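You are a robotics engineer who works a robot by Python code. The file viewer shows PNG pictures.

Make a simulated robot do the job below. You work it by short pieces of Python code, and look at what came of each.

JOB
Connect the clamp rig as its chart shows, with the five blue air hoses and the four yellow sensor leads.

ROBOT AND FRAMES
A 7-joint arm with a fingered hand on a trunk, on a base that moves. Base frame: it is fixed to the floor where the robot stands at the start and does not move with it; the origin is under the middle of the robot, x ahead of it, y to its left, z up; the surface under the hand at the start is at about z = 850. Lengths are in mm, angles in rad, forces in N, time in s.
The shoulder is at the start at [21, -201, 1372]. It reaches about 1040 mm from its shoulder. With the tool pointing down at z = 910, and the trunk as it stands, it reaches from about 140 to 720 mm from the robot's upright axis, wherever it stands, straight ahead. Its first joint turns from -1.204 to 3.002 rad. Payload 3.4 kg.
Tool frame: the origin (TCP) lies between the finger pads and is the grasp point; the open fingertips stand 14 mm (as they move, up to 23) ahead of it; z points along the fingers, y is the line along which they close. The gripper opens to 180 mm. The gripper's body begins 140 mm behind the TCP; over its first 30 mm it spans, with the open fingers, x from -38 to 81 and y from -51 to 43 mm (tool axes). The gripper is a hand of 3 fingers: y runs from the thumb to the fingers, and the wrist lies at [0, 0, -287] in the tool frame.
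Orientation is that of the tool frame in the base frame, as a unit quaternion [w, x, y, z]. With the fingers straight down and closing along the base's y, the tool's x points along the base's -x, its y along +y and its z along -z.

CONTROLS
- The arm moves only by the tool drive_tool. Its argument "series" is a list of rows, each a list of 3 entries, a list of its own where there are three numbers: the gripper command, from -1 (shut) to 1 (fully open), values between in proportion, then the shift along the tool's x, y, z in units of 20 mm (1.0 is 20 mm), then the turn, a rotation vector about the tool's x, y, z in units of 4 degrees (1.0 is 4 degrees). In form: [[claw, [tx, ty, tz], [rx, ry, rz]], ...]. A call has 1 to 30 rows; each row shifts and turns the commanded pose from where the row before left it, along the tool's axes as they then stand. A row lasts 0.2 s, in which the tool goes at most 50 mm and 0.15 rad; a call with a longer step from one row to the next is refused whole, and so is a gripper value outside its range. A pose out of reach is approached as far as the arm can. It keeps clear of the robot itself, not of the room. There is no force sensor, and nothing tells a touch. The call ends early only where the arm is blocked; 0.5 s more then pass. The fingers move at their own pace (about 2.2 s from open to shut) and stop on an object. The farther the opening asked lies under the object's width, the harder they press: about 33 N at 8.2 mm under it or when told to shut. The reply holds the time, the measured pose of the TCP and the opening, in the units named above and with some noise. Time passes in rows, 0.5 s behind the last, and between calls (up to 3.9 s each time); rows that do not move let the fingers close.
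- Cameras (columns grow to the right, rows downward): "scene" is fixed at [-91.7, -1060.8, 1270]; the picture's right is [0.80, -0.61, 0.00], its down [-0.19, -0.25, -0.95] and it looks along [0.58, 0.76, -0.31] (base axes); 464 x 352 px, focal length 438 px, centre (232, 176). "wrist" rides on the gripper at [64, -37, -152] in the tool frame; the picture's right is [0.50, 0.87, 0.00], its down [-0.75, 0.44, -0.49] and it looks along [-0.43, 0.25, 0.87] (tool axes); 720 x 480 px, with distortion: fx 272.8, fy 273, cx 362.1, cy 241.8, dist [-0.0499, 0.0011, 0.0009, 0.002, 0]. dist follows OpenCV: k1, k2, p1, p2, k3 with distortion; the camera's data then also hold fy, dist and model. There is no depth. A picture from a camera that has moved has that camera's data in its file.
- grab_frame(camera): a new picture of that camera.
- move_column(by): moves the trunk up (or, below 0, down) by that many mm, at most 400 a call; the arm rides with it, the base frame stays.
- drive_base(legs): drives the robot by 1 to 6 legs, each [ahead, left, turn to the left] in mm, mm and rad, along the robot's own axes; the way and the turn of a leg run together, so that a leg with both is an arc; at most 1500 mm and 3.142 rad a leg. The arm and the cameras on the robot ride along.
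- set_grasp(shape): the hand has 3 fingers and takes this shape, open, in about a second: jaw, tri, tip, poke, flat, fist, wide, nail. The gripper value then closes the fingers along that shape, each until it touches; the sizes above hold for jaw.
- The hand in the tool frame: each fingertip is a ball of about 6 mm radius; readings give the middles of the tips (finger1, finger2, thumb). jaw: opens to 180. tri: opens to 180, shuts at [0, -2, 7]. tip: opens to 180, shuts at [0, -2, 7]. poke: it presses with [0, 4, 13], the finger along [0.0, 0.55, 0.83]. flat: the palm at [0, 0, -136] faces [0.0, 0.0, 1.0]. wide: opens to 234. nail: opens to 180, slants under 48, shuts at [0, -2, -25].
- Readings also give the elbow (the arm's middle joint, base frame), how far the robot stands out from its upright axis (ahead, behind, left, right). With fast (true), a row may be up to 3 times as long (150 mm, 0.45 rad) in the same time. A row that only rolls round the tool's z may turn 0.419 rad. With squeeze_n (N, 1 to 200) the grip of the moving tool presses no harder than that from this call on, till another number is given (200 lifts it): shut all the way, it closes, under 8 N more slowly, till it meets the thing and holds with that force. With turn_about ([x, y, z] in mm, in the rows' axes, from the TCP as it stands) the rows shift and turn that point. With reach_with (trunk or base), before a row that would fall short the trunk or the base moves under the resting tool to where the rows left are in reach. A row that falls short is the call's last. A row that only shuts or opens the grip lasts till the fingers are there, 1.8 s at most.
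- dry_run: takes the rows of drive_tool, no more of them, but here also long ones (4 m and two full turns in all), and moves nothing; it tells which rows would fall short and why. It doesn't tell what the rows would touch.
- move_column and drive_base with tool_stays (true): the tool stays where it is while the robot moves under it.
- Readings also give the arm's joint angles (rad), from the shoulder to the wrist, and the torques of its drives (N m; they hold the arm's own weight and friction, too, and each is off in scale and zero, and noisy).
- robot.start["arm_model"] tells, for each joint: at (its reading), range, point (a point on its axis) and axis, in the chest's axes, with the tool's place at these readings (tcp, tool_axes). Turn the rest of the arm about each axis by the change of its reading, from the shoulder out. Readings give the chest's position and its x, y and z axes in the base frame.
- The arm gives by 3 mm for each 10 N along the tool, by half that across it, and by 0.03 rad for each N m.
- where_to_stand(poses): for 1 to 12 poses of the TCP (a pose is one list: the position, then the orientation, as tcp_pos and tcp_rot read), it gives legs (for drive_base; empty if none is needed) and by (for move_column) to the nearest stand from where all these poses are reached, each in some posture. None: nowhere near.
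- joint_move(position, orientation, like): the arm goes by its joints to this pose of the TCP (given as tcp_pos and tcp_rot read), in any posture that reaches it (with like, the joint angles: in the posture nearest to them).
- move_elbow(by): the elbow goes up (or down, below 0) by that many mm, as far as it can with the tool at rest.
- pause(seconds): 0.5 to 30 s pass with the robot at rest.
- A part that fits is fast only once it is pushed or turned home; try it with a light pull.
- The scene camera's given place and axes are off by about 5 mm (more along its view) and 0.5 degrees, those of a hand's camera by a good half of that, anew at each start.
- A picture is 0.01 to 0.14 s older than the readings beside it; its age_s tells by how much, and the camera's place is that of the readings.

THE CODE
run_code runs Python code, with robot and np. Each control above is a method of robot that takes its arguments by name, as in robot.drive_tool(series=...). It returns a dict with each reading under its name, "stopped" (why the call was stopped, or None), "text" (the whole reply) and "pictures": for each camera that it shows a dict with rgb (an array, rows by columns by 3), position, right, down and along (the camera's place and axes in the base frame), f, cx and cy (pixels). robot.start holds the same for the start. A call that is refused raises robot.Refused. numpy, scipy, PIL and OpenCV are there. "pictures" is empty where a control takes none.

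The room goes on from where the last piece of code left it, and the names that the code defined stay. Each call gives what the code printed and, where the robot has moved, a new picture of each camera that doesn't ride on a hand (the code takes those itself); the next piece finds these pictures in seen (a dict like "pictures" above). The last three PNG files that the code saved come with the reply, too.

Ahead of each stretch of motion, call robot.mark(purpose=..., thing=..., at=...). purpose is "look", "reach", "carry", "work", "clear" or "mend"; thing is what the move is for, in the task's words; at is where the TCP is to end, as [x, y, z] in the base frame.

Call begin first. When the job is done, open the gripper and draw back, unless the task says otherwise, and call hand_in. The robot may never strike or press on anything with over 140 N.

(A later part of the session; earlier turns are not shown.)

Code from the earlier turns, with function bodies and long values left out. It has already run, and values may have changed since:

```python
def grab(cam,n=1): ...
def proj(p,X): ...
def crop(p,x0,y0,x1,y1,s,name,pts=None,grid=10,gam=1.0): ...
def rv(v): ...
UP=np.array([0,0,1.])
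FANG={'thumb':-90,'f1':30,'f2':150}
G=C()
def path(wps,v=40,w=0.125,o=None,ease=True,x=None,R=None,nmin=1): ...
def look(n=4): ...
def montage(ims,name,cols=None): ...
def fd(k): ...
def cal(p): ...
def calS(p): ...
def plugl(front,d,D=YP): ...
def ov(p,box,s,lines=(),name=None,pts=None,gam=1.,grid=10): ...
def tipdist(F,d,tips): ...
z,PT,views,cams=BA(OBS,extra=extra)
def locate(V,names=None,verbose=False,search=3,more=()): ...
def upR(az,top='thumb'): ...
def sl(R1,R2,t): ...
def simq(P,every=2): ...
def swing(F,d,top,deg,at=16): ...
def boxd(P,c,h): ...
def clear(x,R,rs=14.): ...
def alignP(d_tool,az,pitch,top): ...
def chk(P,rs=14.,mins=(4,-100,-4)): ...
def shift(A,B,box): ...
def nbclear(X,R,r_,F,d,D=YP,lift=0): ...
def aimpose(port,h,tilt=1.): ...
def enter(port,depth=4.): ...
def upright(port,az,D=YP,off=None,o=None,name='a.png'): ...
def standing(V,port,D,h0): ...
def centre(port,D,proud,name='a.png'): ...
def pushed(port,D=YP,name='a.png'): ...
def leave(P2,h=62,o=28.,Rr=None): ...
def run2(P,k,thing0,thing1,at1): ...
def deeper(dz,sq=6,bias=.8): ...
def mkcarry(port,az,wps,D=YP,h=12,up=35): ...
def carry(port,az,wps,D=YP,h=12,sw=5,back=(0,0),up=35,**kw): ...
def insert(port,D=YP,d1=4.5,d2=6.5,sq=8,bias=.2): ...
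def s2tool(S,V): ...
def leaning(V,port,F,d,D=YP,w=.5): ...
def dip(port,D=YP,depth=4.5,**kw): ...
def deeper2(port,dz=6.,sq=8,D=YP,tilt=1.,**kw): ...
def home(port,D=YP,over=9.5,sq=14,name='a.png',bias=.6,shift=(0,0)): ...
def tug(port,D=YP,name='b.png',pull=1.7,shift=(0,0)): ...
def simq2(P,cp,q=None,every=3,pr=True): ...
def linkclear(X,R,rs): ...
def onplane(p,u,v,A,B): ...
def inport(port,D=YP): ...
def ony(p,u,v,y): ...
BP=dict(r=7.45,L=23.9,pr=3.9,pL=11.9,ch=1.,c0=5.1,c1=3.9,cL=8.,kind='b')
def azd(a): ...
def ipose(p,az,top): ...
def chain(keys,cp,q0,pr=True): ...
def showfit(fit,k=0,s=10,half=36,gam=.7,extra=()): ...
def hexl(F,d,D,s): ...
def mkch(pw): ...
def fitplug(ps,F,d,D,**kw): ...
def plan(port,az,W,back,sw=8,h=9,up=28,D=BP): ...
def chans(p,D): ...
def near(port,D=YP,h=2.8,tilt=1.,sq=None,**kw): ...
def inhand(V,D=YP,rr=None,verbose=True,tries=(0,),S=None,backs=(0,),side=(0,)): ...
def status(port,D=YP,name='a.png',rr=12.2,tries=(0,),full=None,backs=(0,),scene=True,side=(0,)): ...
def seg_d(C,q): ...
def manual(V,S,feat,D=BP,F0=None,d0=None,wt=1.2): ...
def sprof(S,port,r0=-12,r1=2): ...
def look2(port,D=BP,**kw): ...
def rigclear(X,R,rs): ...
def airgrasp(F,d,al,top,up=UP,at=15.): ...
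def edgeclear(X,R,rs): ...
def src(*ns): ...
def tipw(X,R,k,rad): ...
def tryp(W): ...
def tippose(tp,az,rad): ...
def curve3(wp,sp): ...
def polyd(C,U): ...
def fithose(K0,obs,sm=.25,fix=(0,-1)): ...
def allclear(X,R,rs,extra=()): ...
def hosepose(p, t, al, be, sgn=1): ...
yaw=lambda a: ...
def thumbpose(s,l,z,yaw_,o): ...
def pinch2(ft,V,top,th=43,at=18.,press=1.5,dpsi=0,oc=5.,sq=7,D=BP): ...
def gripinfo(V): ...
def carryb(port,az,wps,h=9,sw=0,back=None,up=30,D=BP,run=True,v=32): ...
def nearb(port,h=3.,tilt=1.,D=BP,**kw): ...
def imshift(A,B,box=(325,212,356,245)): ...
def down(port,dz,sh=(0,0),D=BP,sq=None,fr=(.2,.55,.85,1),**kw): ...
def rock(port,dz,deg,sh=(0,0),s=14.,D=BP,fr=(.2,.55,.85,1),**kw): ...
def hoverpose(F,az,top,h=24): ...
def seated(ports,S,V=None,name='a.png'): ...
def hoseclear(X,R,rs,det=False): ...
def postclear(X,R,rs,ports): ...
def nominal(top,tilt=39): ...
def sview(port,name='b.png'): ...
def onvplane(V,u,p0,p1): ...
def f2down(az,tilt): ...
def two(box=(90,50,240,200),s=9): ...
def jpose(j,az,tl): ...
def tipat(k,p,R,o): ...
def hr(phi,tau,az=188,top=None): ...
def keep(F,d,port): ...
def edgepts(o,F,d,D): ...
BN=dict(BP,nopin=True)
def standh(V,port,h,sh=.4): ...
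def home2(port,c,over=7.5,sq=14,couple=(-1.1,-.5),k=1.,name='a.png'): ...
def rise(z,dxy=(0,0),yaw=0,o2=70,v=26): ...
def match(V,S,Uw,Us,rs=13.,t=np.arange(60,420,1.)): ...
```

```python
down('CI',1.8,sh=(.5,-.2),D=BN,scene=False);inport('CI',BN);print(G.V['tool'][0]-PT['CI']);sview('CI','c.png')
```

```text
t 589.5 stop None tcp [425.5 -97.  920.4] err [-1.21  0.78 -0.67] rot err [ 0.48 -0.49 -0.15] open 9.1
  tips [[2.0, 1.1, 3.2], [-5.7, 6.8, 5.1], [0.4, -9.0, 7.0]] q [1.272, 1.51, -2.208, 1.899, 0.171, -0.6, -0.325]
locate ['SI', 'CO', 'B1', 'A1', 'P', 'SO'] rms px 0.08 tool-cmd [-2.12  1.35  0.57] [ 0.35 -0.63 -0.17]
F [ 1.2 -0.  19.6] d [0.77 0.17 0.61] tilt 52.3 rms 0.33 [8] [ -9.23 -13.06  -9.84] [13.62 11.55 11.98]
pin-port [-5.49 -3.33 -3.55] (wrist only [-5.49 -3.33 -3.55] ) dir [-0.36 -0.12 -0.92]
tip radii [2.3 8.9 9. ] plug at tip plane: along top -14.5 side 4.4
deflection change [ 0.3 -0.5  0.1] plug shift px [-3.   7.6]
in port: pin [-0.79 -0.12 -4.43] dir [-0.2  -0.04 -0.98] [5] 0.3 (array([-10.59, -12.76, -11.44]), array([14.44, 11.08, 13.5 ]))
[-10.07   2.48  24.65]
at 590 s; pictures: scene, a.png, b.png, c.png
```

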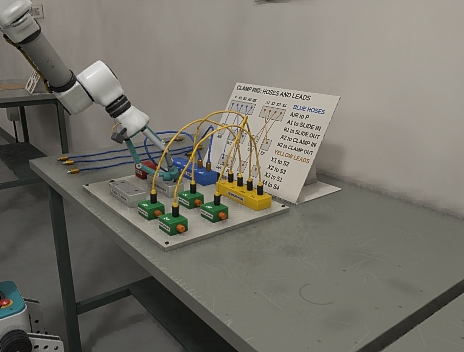

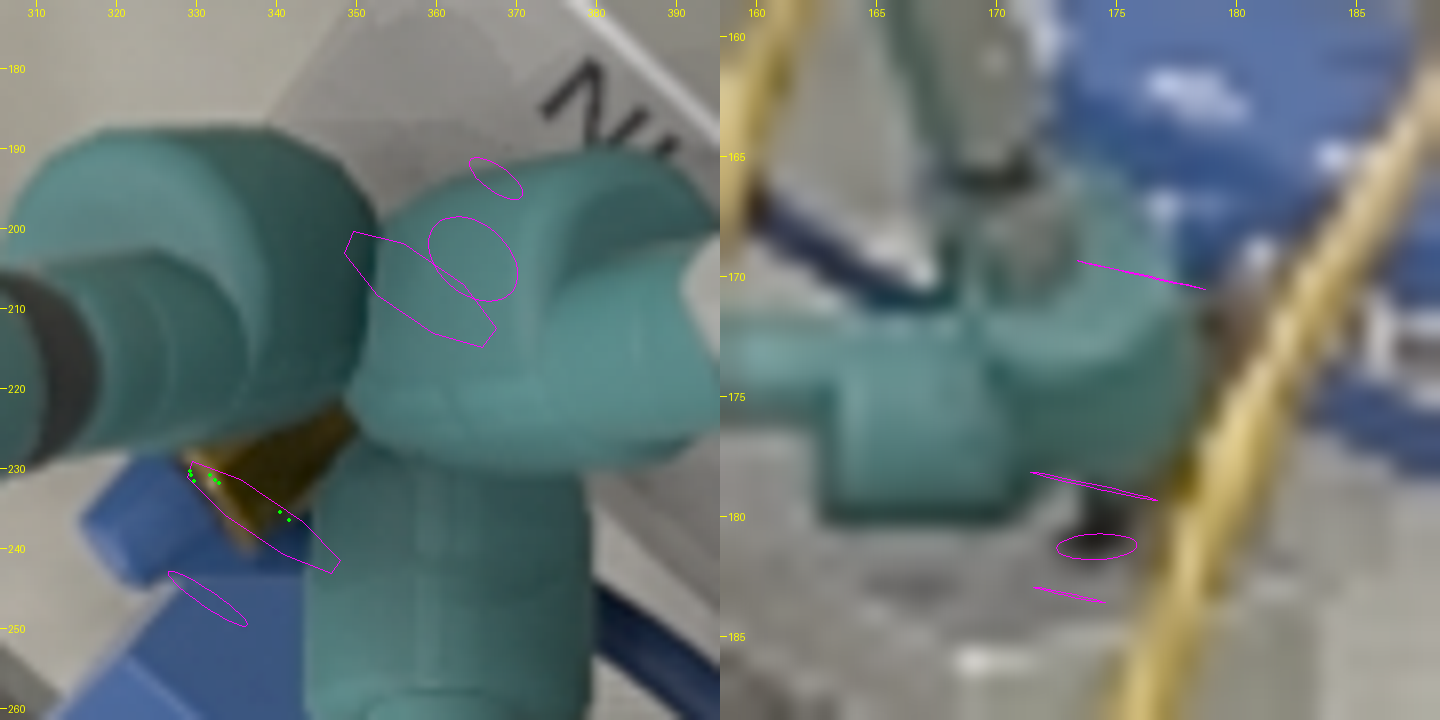

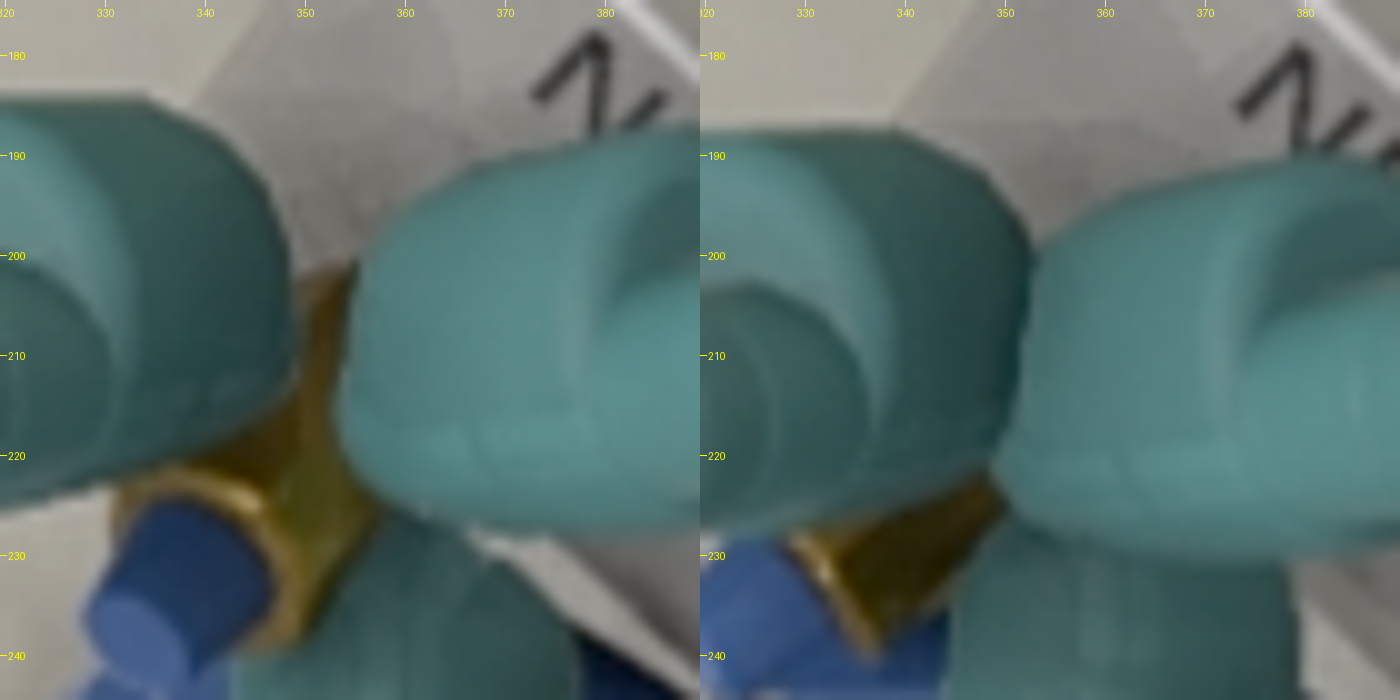

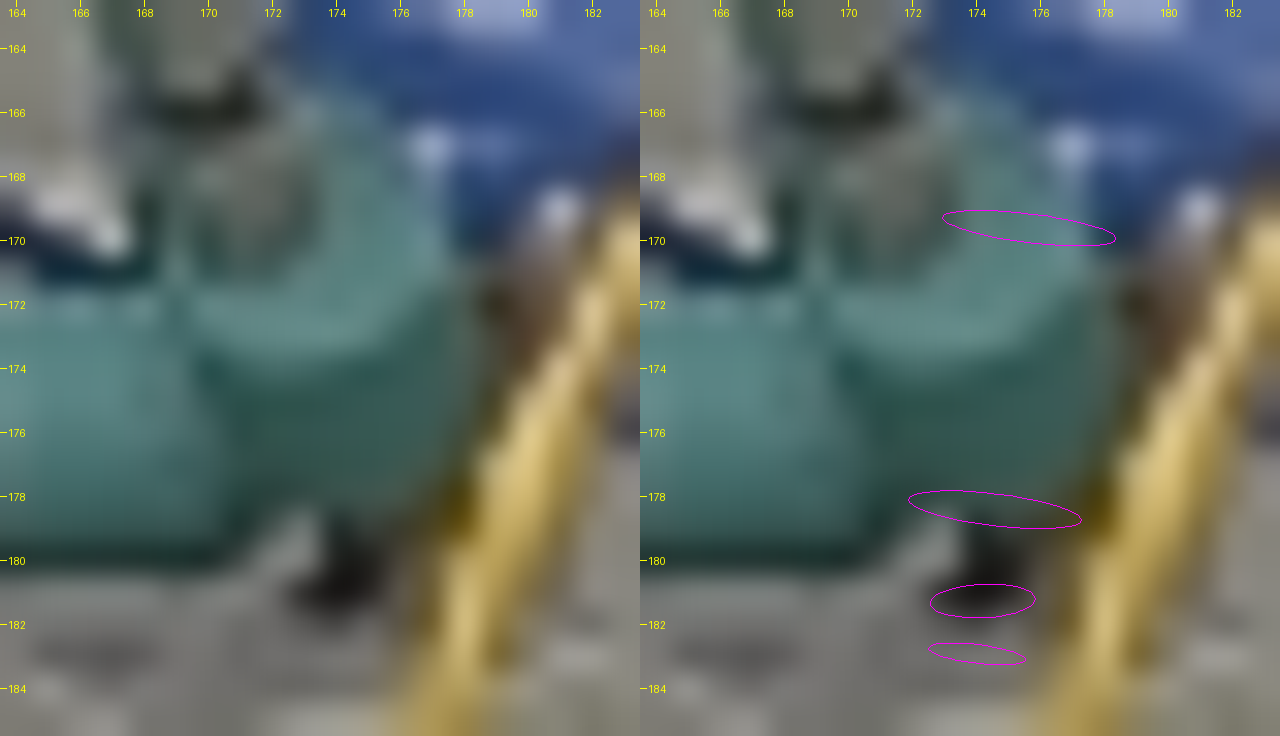

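```python
V=locate(cal(look(16)));G.V=V;S=calS(grab('scene',64));x,R=V['tool'];p=PT['CI']
best=[]
for az in(320,345,10):
  for tl in(15,24,32):
    for dep in(1.5,3.5):
        d=-(UP*np.cos(np.radians(tl))+azd(az)*np.sin(np.radians(tl)));F=p-d*(12.2-dep)
        pr=lambda F,d:(lambda e:e-d*(e@d))(p-UP*1.-F)/.5
        f=fitplug([V],F,d,BN,prior=pr,rngs=(3,2.5,2,1.5))
        best.append((sum(f['n'])/(1+(f['rms']/.3)**2),f))
best.sort(key=lambda a:-a[0])
for s,f in best[:5]:print(round(s),f['F']+f['d']*12.2-p,f['d'],np.degrees(np.arccos(-f['d'][2])).round(1),np.degrees(np.arctan2(-f['d'][1],-f['d'][0])).round(),f['n'],round(f['rms'],2),tipdist((f['F']-x)@R,f['d']@R,V['tips'])[:2])
f=best[0][1];u=proj(S,p)[0].round()
montage([showfit(f,s=10,half=36),ov(S,(u[0]-8,u[1]-17,u[0]+12,u[1]+3),36,plugl(f['F'],f['d'],BP),gam=.7,grid=2)],'a.png');crop(V,0,0,720,480,2,'b.png',grid=50,gam=.7)
```

```text
locate ['SI', 'CO', 'B1', 'A1', 'P', 'SO'] rms px 0.08 tool-cmd [-2.11  1.35  0.56] [ 0.35 -0.63 -0.17]
15 [-1.76  0.38 -4.3 ] [-0.48  0.14 -0.87] 30.0 -17.0 [23] 0.21 (array([-5.12, -8.04, -8.85]), array([20.03, 17.8 , 17.01]))
15 [-1.75  0.37 -4.29] [-0.48  0.14 -0.87] 29.9 -17.0 [23] 0.21 (array([-5.15, -8.06, -8.87]), array([20.  , 17.77, 16.97]))
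15 [-1.77  0.38 -4.3 ] [-0.48  0.14 -0.87] 30.0 -17.0 [23] 0.21 (array([-5.13, -8.04, -8.85]), array([20.02, 17.79, 17.  ]))
15 [-1.73  0.36 -4.28] [-0.47  0.14 -0.87] 29.7 -17.0 [23] 0.22 (array([-5.18, -8.07, -8.89]), array([19.97, 17.75, 16.92]))
15 [-1.75  0.38 -4.3 ] [-0.48  0.14 -0.87] 29.9 -17.0 [23] 0.22 (array([-5.15, -8.05, -8.87]), array([20.01, 17.78, 16.98]))
at 590 s; pictures: a.png, b.png
```

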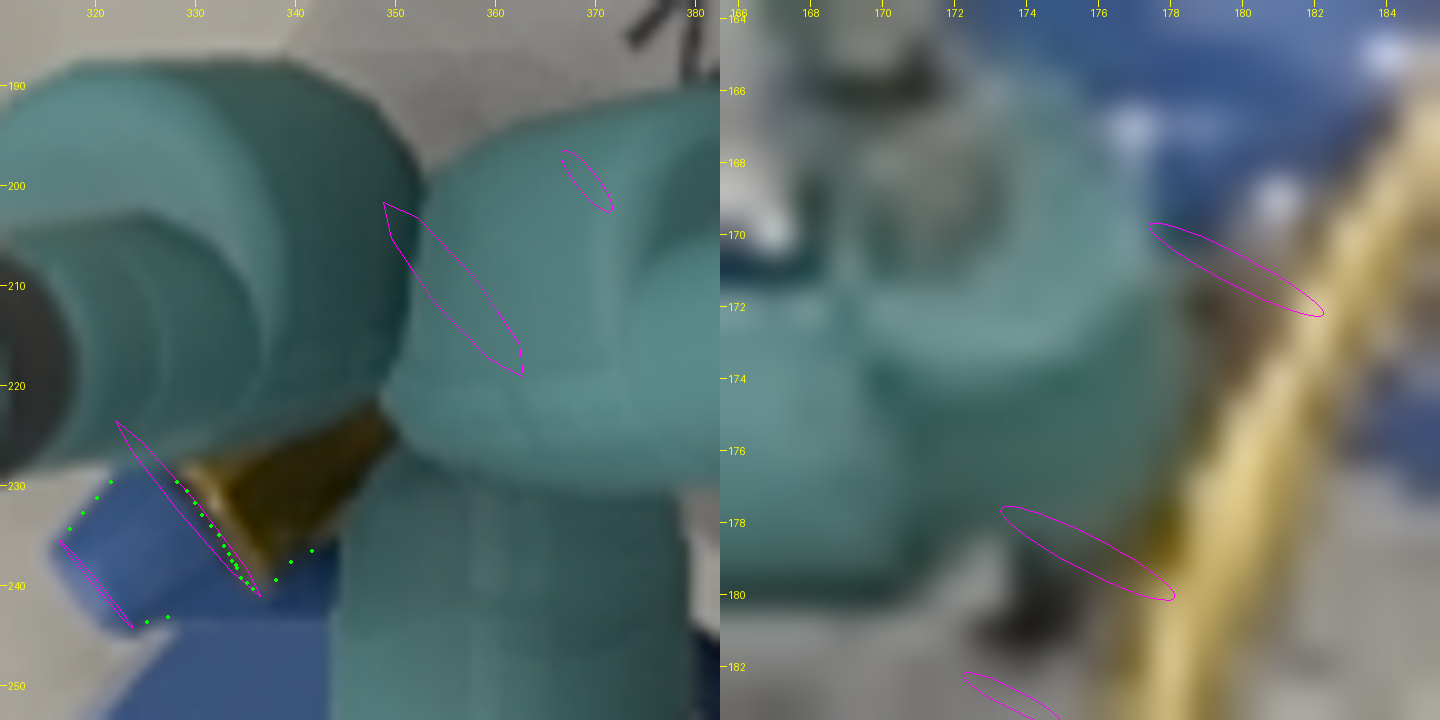

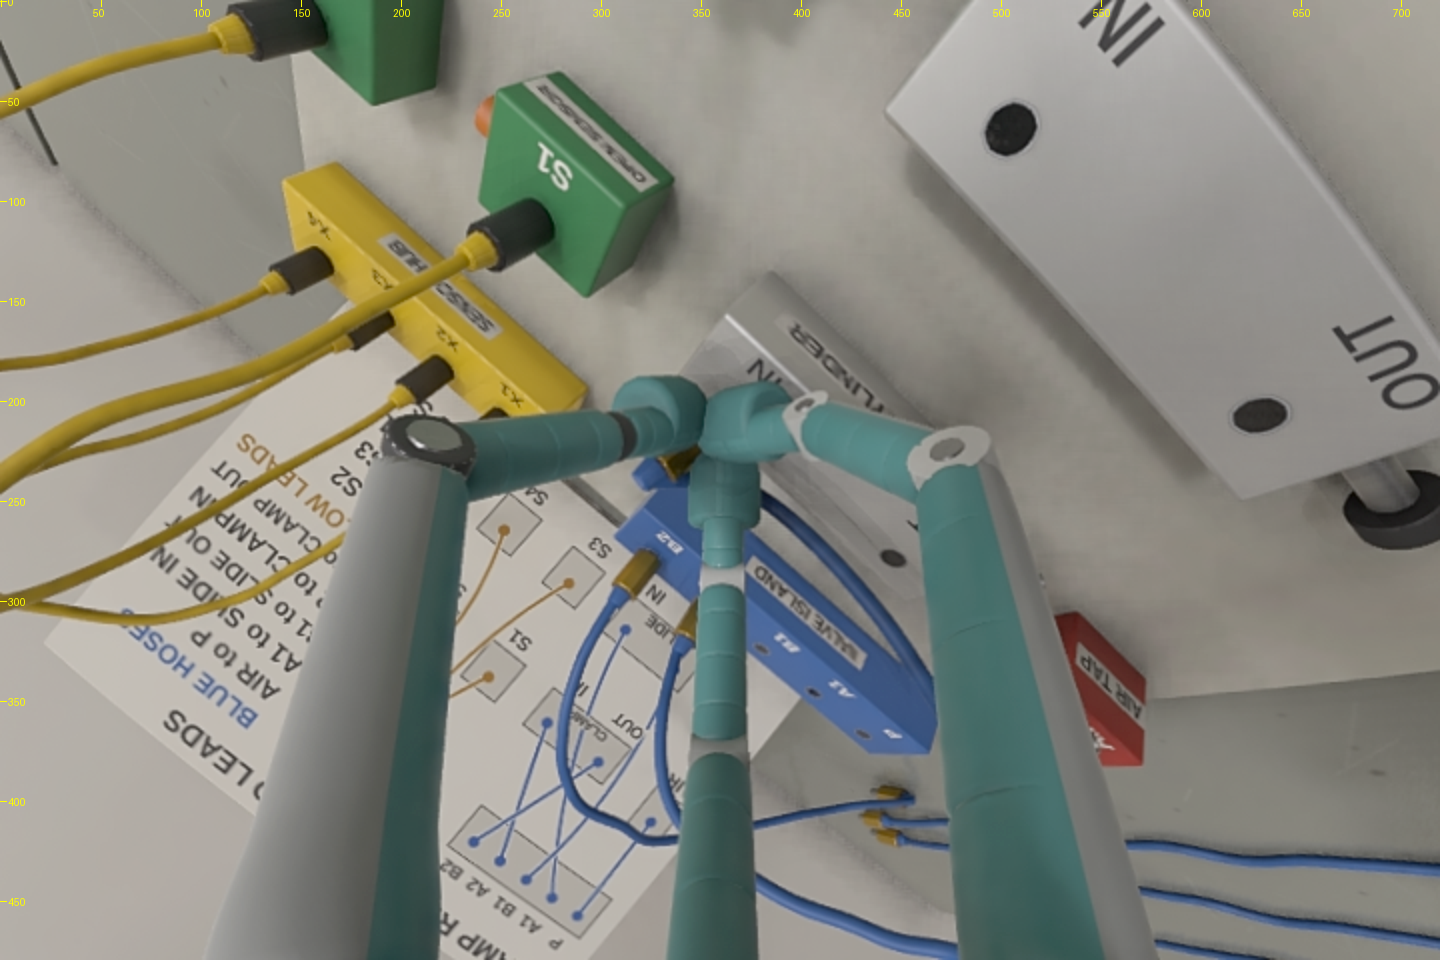

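```python
fL=f;dL=f['d'];FL=f['F']
def along(F,d,s,phi,frac=1.,top='f1'):
    R_=rv(np.cross(-UP,d)/np.linalg.norm(np.cross(-UP,d))*np.arccos(-d[2])*frac)@upR(phi,top);return F-d*s-R_@[0,0,7],R_
off=np.array([-2.,1.4,.5])
Xa,Ra=along(FL,dL,44,145,.85);Xb,Rb=along(FL,dL,16,145,.85);print(Xa-p,Xb-p,rigclear(Xb,Rb,20.),allclear(Xb,Rb,20.).round(),postclear(Xb,Rb,20.,['B2','A2','S1','X1']),hoseclear(Xb,Rb,20.)['h2'])
X0=G.x.copy();R0=G.R.copy()
P=[(X0+[-1.5,.5,.5],R0,18.),(X0+[-3,1,3],R0,28.)]+path([(X0+[-2,1,24],sl(R0,Ra,.12)),(p+[8,-2,60]-off,sl(R0,Ra,.55)),(Xa-off,Ra)],v=14,w=.13,o=28.,x=X0+[-3,1,3]);chk(P,20);simq(P,3)
for x_,R_,o in P:print((x_+off+np.array([R_@(fd(k)*20+[0,0,7]) for k in('f1','f2','thumb')])-p).round().tolist())
```

```text
[28.03 -8.61 50.69] [14.62 -4.56 26.44] [  9.7  38.8  85.2  41.3 141.2] [147.  10.  39.  85.  83.  78.  41.  21.] [41, 62, 32, 93] [117, 33, 118, 72, 162]
rows 12 min clearance chart/rig/table [145.6   1.4  47.9] [11  0  0]
every row is in reach
0 [ 1.25  1.5  -2.18  1.88  0.19 -0.59 -0.35] 0.0 0.0 [  24. -124. 1405.] [ 281.  -36. 1162.]
3 [ 1.28  1.52 -2.06  1.94  0.59 -0.7  -0.68] 0.0 0.0 [  20. -125. 1411.] [ 309.  -42. 1202.]
6 [ 1.39  1.35 -1.91  1.71  1.32 -1.04 -1.14] 0.0 0.0 [  92. -110. 1408.] [ 419.  -75. 1241.]
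9 [ 1.35  1.02 -1.81  1.1   1.73 -1.4  -1.46] 0.0 0.0 [ 202.  -51. 1381.] [ 531. -120. 1230.]
11 [ 1.21  0.65 -1.54  0.36  1.65 -1.66 -1.78] 4.4 0.8 [ 284.   53. 1324.] [ 576. -140. 1209.]
[[-24.0, 8.0, 8.0], [6.0, 15.0, 24.0], [-7.0, -18.0, 25.0]]
[[-25.0, 8.0, 11.0], [5.0, 15.0, 27.0], [-8.0, -17.0, 27.0]]
[[-25.0, 8.0, 20.0], [5.0, 15.0, 35.0], [-8.0, -17.0, 35.0]]
[[-26.0, 9.0, 33.0], [6.0, 15.0, 46.0], [-8.0, -17.0, 47.0]]
[[-24.0, 10.0, 40.0], [9.0, 14.0, 50.0], [-6.0, -18.0, 50.0]]
[[-19.0, 9.0, 46.0], [15.0, 12.0, 52.0], [-1.0, -19.0, 53.0]]
[[-13.0, 8.0, 50.0], [21.0, 9.0, 53.0], [5.0, -21.0, 54.0]]
[[-8.0, 7.0, 53.0], [27.0, 7.0, 52.0], [10.0, -23.0, 54.0]]
[[-3.0, 6.0, 55.0], [31.0, 6.0, 49.0], [14.0, -24.0, 52.0]]
[[2.0, 5.0, 55.0], [36.0, 4.0, 46.0], [17.0, -26.0, 49.0]]
[[8.0, 4.0, 54.0], [40.0, 2.0, 41.0], [21.0, -27.0, 45.0]]
[[11.0, 3.0, 53.0], [42.0, 1.0, 38.0], [23.0, -28.0, 43.0]]
at 590 s; pictures: scene
```

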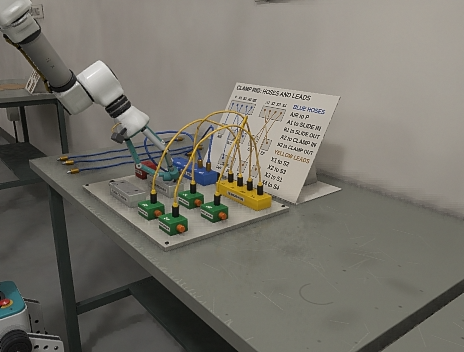

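```python
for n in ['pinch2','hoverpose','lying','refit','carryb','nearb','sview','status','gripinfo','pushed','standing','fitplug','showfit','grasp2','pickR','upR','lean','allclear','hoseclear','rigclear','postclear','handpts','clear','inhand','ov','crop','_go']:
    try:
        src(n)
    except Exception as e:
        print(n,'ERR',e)
print(BP,BN)
V,S=two()
print(G.last['joint angles'],G.x,G.o)
```

```text
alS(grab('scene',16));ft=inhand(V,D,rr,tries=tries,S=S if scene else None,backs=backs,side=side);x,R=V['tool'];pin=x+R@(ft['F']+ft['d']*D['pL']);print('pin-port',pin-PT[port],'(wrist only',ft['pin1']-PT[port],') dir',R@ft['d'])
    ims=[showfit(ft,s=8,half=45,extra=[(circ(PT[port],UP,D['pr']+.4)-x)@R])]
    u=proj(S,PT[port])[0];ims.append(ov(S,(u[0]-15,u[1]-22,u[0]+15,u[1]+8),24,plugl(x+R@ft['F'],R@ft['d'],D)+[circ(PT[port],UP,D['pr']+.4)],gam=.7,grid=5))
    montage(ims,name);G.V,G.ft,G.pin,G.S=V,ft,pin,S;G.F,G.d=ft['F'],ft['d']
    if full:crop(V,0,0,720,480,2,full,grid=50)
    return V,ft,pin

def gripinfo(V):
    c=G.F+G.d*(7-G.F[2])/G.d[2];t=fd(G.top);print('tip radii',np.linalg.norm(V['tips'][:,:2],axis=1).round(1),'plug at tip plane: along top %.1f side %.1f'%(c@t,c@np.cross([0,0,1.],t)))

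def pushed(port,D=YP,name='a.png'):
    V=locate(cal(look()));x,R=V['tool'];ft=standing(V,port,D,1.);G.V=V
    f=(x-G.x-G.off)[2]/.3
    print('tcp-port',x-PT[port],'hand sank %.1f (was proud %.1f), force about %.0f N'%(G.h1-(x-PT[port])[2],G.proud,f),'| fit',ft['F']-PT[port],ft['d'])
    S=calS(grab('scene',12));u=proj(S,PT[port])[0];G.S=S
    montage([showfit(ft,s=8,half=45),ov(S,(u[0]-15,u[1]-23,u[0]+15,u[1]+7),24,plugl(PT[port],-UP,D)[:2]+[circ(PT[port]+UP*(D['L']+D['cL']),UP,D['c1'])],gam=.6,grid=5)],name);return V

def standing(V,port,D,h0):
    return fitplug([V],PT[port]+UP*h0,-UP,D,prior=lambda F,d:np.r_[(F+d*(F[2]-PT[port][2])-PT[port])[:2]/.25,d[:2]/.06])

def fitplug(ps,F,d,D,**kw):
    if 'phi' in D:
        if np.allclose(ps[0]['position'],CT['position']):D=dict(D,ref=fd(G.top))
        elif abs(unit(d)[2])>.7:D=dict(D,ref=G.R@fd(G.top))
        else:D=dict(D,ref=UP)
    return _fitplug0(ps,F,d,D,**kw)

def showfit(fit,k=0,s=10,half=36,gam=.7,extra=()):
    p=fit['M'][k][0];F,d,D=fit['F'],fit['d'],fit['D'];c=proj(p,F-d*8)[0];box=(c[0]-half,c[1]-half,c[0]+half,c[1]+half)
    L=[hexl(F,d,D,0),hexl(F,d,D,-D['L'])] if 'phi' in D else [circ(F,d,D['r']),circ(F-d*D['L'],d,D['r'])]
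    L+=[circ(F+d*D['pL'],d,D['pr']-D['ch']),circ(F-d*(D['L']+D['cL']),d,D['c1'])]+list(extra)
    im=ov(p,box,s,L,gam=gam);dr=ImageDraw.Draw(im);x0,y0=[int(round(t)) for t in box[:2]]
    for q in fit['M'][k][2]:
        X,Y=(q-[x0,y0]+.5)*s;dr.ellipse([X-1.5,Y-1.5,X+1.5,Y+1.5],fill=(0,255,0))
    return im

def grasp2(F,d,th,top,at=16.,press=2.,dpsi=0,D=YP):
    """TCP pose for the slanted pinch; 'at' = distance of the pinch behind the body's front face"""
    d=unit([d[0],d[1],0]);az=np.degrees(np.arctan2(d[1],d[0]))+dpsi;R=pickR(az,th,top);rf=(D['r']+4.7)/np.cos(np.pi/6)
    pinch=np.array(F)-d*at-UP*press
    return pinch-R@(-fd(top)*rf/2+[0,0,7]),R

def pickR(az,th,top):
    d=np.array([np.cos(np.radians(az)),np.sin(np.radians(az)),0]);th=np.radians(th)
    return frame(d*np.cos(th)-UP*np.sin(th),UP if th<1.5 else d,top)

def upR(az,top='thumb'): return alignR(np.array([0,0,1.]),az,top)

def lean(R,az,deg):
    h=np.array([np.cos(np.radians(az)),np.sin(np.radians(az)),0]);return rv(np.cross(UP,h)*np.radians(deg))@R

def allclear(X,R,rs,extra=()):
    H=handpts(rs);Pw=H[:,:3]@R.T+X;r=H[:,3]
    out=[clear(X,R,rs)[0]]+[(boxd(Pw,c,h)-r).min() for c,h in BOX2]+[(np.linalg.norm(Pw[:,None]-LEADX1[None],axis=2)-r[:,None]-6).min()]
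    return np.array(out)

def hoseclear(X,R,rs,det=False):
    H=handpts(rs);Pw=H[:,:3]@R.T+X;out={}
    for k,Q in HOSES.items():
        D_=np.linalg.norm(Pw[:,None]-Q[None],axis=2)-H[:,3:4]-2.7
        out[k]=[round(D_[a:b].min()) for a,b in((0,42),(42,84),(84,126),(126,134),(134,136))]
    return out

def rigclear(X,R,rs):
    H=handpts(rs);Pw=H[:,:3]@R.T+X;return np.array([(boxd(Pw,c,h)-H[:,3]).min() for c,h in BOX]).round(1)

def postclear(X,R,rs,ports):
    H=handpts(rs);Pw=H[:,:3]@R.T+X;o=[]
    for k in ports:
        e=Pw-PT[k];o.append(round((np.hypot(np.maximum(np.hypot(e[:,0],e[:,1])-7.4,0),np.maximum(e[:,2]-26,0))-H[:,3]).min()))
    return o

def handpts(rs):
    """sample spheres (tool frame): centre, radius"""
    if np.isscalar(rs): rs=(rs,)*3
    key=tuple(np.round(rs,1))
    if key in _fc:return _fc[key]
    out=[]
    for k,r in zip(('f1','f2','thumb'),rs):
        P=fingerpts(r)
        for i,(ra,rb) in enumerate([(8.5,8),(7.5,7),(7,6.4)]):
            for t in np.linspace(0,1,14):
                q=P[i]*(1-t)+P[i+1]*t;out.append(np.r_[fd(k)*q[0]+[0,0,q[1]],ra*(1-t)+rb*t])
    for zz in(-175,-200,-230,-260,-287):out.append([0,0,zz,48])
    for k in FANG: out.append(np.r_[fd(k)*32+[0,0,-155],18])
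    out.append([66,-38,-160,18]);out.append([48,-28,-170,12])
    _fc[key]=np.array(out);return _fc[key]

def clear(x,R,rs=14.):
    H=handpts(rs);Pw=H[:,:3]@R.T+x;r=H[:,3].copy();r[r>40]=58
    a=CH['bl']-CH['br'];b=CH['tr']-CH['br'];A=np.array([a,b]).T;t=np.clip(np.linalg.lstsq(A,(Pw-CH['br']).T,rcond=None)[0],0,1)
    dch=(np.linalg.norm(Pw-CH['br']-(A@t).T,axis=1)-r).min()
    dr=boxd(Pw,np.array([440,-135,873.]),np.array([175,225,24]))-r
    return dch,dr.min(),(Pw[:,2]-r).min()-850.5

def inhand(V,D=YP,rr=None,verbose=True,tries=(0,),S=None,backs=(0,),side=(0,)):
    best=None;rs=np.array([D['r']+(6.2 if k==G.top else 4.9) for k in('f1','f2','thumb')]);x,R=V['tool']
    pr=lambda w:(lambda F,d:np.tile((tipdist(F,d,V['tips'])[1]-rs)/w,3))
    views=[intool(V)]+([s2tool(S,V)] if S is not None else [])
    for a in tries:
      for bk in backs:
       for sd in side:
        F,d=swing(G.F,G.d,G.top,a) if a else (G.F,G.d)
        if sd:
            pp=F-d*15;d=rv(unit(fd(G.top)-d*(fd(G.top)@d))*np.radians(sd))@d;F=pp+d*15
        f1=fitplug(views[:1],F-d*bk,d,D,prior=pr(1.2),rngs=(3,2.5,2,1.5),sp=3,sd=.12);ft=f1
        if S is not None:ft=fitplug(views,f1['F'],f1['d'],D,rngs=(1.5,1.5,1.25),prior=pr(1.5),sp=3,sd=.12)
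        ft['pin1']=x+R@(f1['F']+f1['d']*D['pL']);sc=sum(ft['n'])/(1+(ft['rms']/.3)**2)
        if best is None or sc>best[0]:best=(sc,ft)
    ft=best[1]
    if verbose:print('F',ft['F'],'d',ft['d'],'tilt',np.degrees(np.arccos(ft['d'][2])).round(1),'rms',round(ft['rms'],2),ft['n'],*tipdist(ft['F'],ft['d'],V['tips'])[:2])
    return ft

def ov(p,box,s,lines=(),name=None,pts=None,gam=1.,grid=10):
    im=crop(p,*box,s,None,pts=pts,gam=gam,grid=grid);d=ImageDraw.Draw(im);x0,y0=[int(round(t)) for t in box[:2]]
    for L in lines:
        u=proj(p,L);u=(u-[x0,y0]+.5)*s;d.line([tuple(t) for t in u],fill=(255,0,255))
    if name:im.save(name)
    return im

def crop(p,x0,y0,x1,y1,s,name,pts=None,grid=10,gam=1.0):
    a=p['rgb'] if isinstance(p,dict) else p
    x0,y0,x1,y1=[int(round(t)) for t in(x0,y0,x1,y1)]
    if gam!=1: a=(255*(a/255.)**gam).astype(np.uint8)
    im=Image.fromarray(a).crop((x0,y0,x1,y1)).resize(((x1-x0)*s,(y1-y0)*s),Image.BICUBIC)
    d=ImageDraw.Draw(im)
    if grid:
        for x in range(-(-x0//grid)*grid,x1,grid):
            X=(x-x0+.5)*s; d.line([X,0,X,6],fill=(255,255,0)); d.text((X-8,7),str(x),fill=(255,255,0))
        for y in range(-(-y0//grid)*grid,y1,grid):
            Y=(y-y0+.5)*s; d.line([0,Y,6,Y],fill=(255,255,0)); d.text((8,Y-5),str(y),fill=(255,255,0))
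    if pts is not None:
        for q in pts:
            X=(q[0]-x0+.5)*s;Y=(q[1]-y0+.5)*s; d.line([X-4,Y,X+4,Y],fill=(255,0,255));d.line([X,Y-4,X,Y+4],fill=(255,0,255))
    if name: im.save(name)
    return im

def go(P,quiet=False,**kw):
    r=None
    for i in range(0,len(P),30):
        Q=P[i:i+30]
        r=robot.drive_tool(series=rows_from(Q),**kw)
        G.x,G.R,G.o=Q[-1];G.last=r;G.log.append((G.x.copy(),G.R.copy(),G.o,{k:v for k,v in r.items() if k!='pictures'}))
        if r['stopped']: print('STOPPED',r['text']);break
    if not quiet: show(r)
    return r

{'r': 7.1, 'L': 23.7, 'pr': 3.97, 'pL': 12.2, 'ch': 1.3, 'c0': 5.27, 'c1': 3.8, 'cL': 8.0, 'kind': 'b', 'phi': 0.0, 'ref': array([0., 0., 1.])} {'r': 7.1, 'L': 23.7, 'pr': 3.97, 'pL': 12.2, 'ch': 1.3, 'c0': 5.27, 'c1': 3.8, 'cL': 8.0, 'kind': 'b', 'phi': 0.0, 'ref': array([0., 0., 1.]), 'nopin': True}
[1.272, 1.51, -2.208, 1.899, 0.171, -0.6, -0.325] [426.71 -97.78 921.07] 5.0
at 590 s; pictures: a.png, b.png
```

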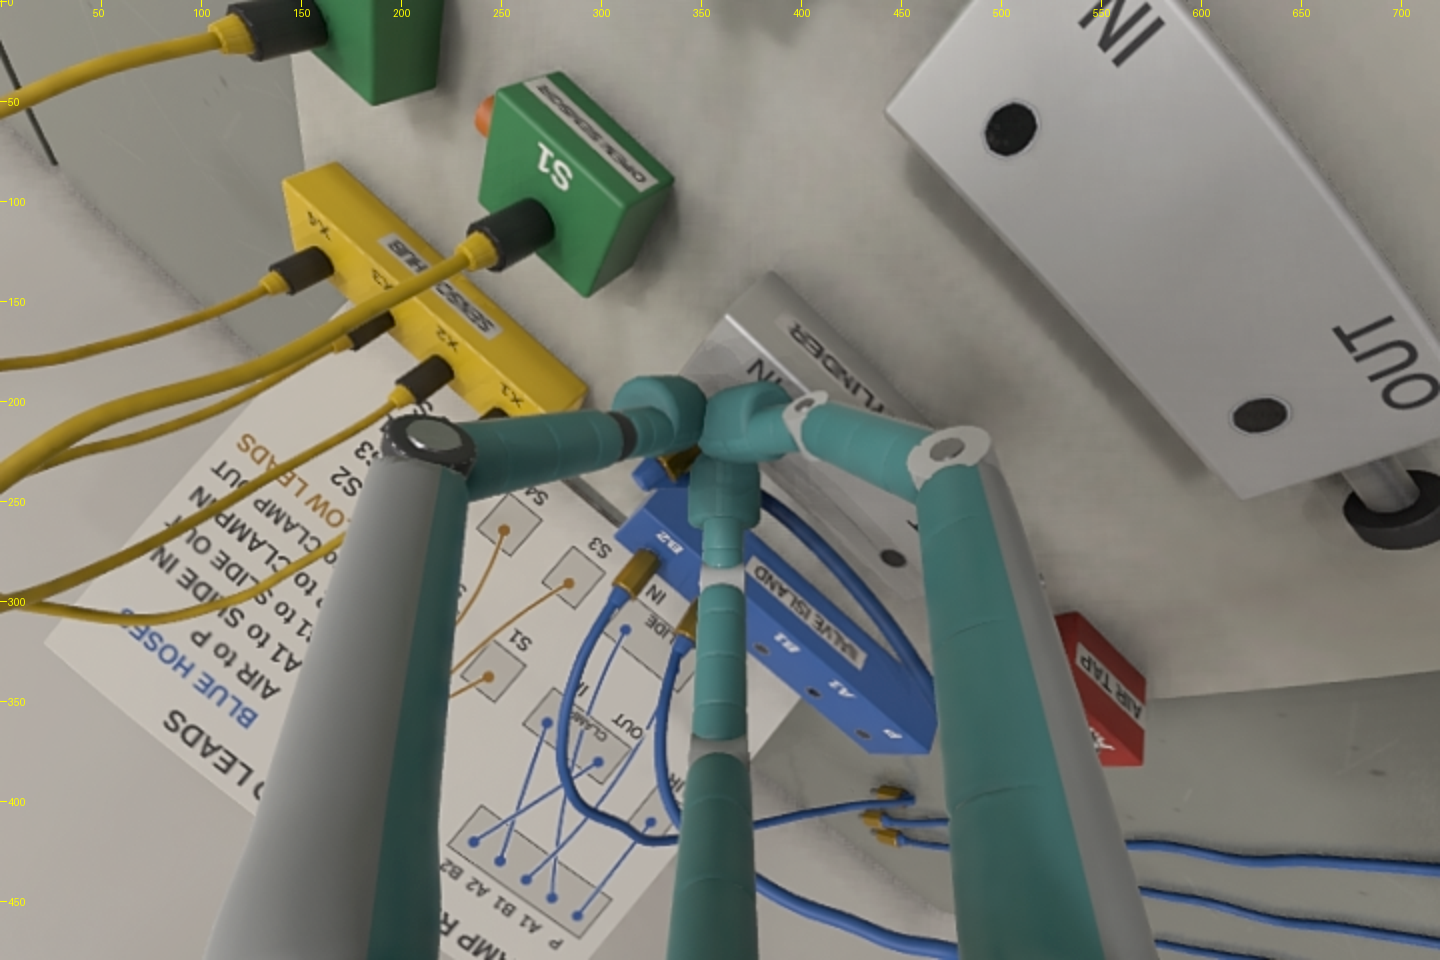

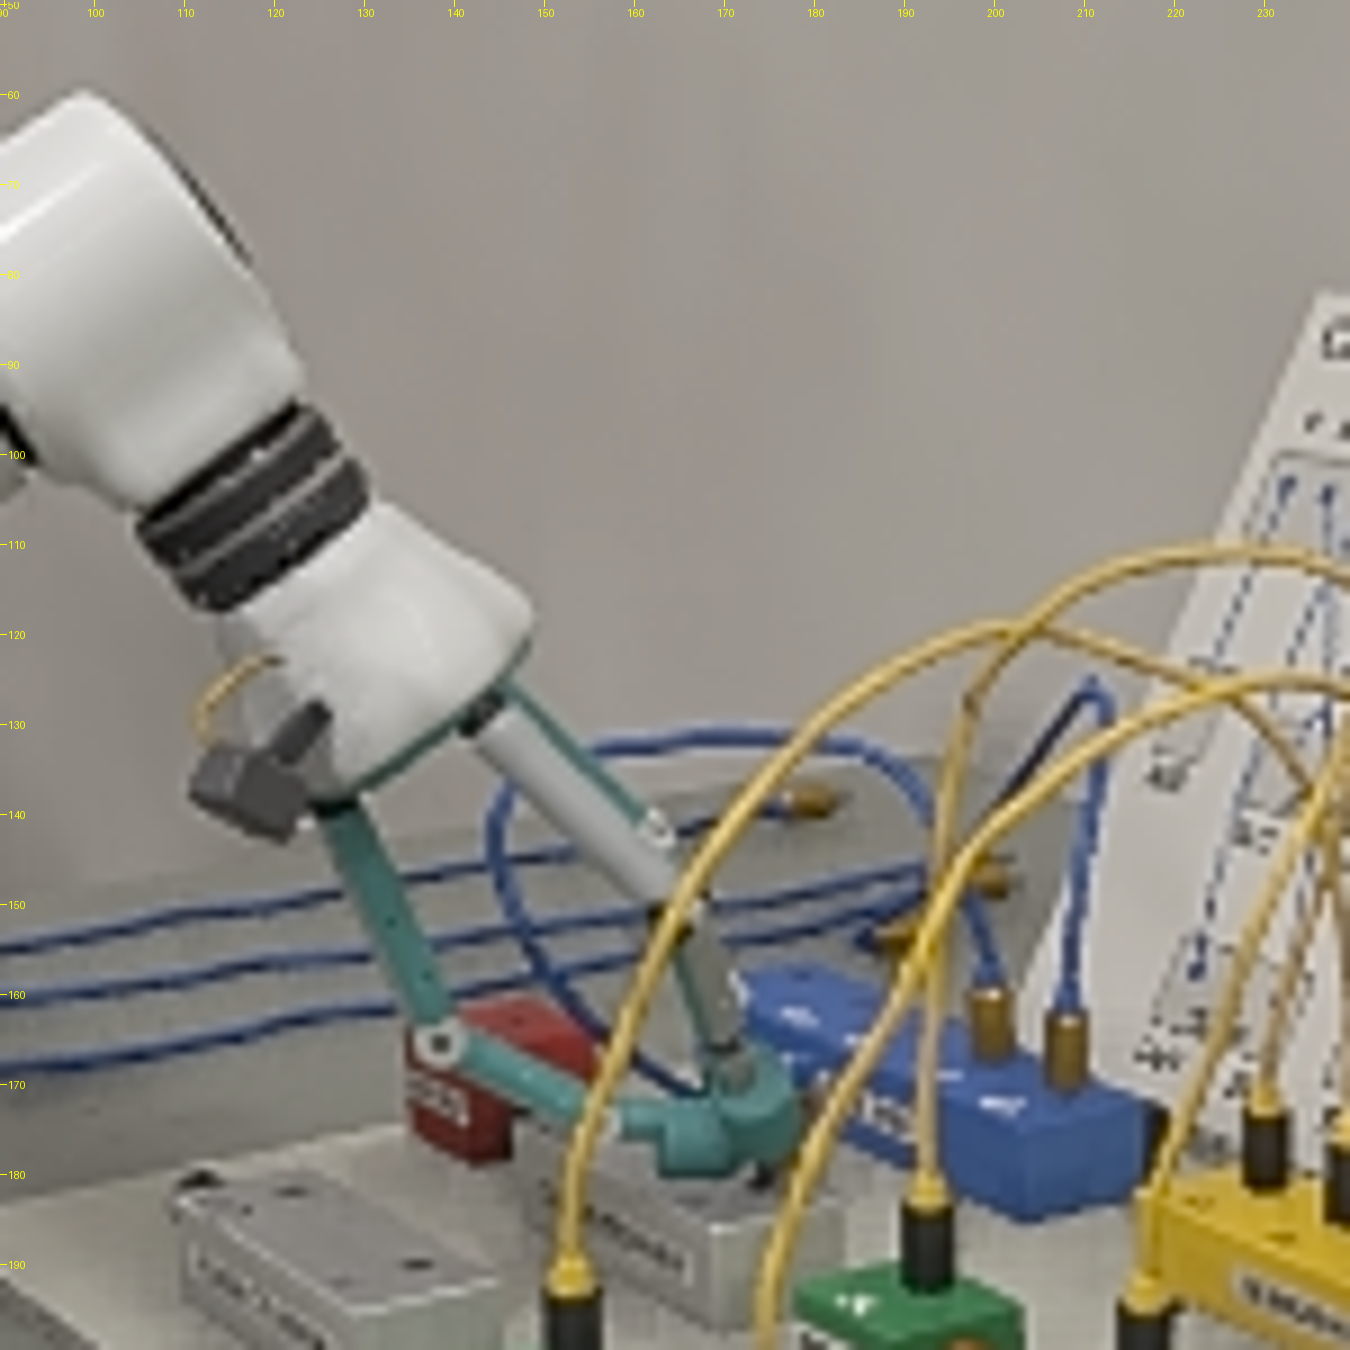

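```python
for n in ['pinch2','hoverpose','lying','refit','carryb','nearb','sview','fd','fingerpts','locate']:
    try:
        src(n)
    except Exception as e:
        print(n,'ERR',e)
print(FANG)
print(FL-PT['CI'],dL)
for x,R,o in P: print((x-PT['CI']).round(1),R[:,2].round(2),round(azd(R@fd('f1'))) if True else '',round(o,1))
```

```text
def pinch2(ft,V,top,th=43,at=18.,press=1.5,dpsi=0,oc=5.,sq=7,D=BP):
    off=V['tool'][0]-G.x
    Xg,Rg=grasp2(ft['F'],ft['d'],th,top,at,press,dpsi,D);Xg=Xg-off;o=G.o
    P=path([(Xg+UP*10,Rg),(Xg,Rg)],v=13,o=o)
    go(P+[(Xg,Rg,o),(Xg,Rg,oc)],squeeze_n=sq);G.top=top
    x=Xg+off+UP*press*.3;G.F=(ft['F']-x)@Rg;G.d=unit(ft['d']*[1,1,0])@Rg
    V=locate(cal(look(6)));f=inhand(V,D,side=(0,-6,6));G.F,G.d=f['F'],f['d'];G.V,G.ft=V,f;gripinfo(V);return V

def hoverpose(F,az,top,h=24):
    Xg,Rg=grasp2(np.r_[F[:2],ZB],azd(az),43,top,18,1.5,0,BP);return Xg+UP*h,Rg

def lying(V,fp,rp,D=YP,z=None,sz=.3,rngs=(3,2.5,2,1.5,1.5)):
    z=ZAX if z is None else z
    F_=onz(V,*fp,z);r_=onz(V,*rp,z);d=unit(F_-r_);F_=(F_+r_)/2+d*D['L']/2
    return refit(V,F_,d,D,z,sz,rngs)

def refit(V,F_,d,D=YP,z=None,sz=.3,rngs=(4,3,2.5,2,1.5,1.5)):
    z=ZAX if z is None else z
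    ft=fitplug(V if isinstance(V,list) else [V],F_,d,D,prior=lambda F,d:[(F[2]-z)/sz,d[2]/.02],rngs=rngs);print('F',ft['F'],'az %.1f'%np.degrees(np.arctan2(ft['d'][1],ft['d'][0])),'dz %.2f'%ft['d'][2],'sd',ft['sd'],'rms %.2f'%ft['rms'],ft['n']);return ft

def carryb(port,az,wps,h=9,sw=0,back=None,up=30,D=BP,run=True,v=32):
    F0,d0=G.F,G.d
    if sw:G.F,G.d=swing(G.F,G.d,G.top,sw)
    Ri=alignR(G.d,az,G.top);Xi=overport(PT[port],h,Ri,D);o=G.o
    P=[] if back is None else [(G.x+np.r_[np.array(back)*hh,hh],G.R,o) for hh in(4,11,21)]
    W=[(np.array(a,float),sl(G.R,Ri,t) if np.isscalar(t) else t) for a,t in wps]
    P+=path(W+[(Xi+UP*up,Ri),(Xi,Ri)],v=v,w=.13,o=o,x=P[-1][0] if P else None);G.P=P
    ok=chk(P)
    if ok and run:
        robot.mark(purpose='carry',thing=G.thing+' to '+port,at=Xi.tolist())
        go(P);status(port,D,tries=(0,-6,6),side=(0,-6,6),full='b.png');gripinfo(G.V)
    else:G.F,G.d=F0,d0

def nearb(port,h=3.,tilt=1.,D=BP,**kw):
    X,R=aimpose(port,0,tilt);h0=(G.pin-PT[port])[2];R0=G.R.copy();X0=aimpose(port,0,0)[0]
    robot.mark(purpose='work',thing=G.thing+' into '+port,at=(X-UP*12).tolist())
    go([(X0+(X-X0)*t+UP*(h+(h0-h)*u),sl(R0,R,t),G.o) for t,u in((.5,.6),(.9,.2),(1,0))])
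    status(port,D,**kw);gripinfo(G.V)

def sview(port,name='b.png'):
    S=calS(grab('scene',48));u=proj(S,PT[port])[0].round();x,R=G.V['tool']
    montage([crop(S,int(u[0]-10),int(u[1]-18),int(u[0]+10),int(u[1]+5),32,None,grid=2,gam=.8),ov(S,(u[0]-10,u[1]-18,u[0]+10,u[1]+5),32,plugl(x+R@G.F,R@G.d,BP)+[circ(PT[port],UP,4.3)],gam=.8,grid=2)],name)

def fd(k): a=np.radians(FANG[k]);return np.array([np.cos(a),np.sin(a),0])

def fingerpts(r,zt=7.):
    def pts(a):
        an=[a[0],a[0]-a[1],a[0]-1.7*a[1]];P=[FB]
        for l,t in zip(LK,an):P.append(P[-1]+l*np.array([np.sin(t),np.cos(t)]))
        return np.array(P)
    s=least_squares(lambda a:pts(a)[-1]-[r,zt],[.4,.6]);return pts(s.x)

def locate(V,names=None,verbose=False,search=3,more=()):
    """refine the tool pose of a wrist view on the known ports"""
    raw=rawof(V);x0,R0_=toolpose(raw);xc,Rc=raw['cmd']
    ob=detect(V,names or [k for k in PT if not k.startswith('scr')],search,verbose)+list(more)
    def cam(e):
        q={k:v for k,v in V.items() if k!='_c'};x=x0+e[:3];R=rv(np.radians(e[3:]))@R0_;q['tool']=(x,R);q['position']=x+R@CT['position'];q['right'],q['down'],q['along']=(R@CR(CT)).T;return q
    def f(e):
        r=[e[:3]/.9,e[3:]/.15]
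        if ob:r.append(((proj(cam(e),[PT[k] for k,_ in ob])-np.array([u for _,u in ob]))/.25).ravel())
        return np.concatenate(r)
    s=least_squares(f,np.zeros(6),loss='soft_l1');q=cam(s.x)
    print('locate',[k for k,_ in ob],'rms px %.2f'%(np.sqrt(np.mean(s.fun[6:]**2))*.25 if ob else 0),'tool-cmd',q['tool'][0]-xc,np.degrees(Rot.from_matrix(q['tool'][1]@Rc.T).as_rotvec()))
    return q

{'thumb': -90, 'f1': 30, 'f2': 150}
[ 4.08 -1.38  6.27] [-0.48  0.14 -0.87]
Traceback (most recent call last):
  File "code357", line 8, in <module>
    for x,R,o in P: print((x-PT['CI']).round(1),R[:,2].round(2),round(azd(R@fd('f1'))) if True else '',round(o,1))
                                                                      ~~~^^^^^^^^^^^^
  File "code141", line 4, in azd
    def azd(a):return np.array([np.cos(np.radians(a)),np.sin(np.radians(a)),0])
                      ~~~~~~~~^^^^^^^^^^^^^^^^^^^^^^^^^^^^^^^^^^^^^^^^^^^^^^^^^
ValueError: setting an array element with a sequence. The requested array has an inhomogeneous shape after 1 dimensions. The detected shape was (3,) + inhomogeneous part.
at 590 s; pictures: none, as the robot has not moved
```

```python
azof=lambda v:np.degrees(np.arctan2(v[1],v[0]))
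for x,R,o in P: print((x-PT['CI']).round(1),R[:,2].round(2),round(azof(R@fd('f1'))),round(o,1))
print('now',(G.x-PT['CI']).round(1),G.R[:,2].round(2),round(azof(G.R@fd('f1'))))
for fr in(.5,.6,.7,.85):
  for phi in (125,145):
    Xa,Ra=along(FL,dL,44,phi,fr);Xb,Rb=along(FL,dL,16,phi,fr)
    Q=path([(G.x+[0,0,30],G.R),(Xa,Ra),(Xb,Rb)],v=15,w=.12,o=28)
    print(fr,phi,allclear(Xb,Rb,20).round(),postclear(Xb,Rb,20,['A2','B2']));simq(Q,every=100)
```

```text
[-9.4  1.6 24.6] [ 0.5  -0.21 -0.84] 159 18.0
[-10.9   2.1  27.1] [ 0.5  -0.21 -0.84] 159 28.0
[-10.8   2.1  35.3] [ 0.47 -0.21 -0.86] 158 28.0
[-10.    2.1  47.6] [ 0.4  -0.19 -0.9 ] 157 28.0
[-7.2  1.5 52.8] [ 0.3  -0.16 -0.94] 156 28.0
[-1.2 -0.1 56.7] [ 0.19 -0.13 -0.97] 154 28.0
[ 5.7 -2.1 59. ] [ 0.07 -0.09 -0.99] 152 28.0
[11.6 -3.9 59.5] [-0.04 -0.05 -1.  ] 151 28.0
[16.9 -5.6 58.5] [-0.15 -0.   -0.99] 149 28.0
[22.2 -7.3 56.3] [-0.26  0.05 -0.96] 147 28.0
[27.4 -9.1 52.6] [-0.36  0.1  -0.93] 144 28.0
[ 30.  -10.   50.2] [-0.41  0.12 -0.9 ] 143 28.0
now [-7.9  1.1 24.1] [ 0.5  -0.21 -0.84] 159
0.5 125 [157.  12.  43.  88.  89.  69.  43.  44.] [77, 52]
0 [ 1.26  1.52 -2.17  1.9   0.23 -0.6  -0.39] 0.0 0.0 [  20. -125. 1407.] [ 282.  -37. 1171.]
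13 [ 1.28  1.01 -1.77  1.09  1.74 -1.34 -1.09] 0.0 0.0 [ 198.  -51. 1366.] [ 519. -125. 1201.]
0.5 145 [161.  12.  46.  83.  92.  82.  44.  44.] [69, 52]
0 [ 1.26  1.52 -2.17  1.9   0.23 -0.6  -0.39] 0.0 0.0 [  20. -125. 1407.] [ 282.  -37. 1171.]
12 [ 1.29  1.01 -1.79  1.09  1.75 -1.34 -1.44] 0.0 0.0 [ 199.  -51. 1368.] [ 519. -125. 1201.]
0.6 125 [152.  11.  40.  88.  87.  67.  42.  37.] [76, 50]
0 [ 1.26  1.52 -2.17  1.9   0.23 -0.6  -0.39] 0.0 0.0 [  20. -125. 1407.] [ 282.  -37. 1171.]
13 [ 1.26  0.95 -1.76  0.97  1.77 -1.41 -1.15] 0.0 0.0 [ 216.  -36. 1358.] [ 533. -129. 1197.]
0.6 145 [157.  12.  44.  84.  90.  81.  43.  37.] [67, 49]
0 [ 1.26  1.52 -2.17  1.9   0.23 -0.6  -0.39] 0.0 0.0 [  20. -125. 1407.] [ 282.  -37. 1171.]
12 [ 1.27  0.95 -1.78  0.97  1.78 -1.4  -1.5 ] 0.0 0.0 [ 216.  -35. 1360.] [ 533. -129. 1197.]
0.7 125 [148.  11.  38.  89.  84.  65.  41.  30.] [74, 47]
0 [ 1.26  1.52 -2.17  1.9   0.23 -0.6  -0.39] 0.0 0.0 [  20. -125. 1407.] [ 282.  -37. 1171.]
13 [ 1.25  0.87 -1.75  0.82  1.8  -1.48 -1.22] 0.0 0.0 [ 235.  -15. 1348.] [ 547. -133. 1192.]
0.7 145 [153.  11.  42.  84.  88.  80.  42.  30.] [65, 46]
0 [ 1.26  1.52 -2.17  1.9   0.23 -0.6  -0.39] 0.0 0.0 [  20. -125. 1408.] [ 282.  -37. 1171.]
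12 [ 1.25  0.87 -1.77  0.82  1.81 -1.47 -1.57] 0.0 0.0 [ 236.  -15. 1349.] [ 547. -133. 1192.]
0.85 125 [141.   9.  35.  89.  79.  63.  40.  21.] [72, 44]
0 [ 1.26  1.52 -2.17  1.9   0.23 -0.6  -0.39] 0.0 0.0 [  20. -125. 1407.] [ 282.  -37. 1171.]
14 [ 1.15  0.64 -1.49  0.36  1.62 -1.64 -1.44] 0.6 0.1 [ 279.   54. 1310.] [ 567. -139. 1183.]
0.85 145 [147.  10.  39.  85.  83.  78.  41.  21.] [62, 41]
0 [ 1.26  1.52 -2.17  1.9   0.23 -0.6  -0.39] 0.0 0.0 [  20. -125. 1407.] [ 282.  -37. 1171.]
13 [ 1.16  0.64 -1.49  0.36  1.62 -1.64 -1.79] 0.6 0.1 [ 279.   54. 1310.] [ 567. -139. 1183.]
at 590 s; pictures: none, as the robot has not moved
```

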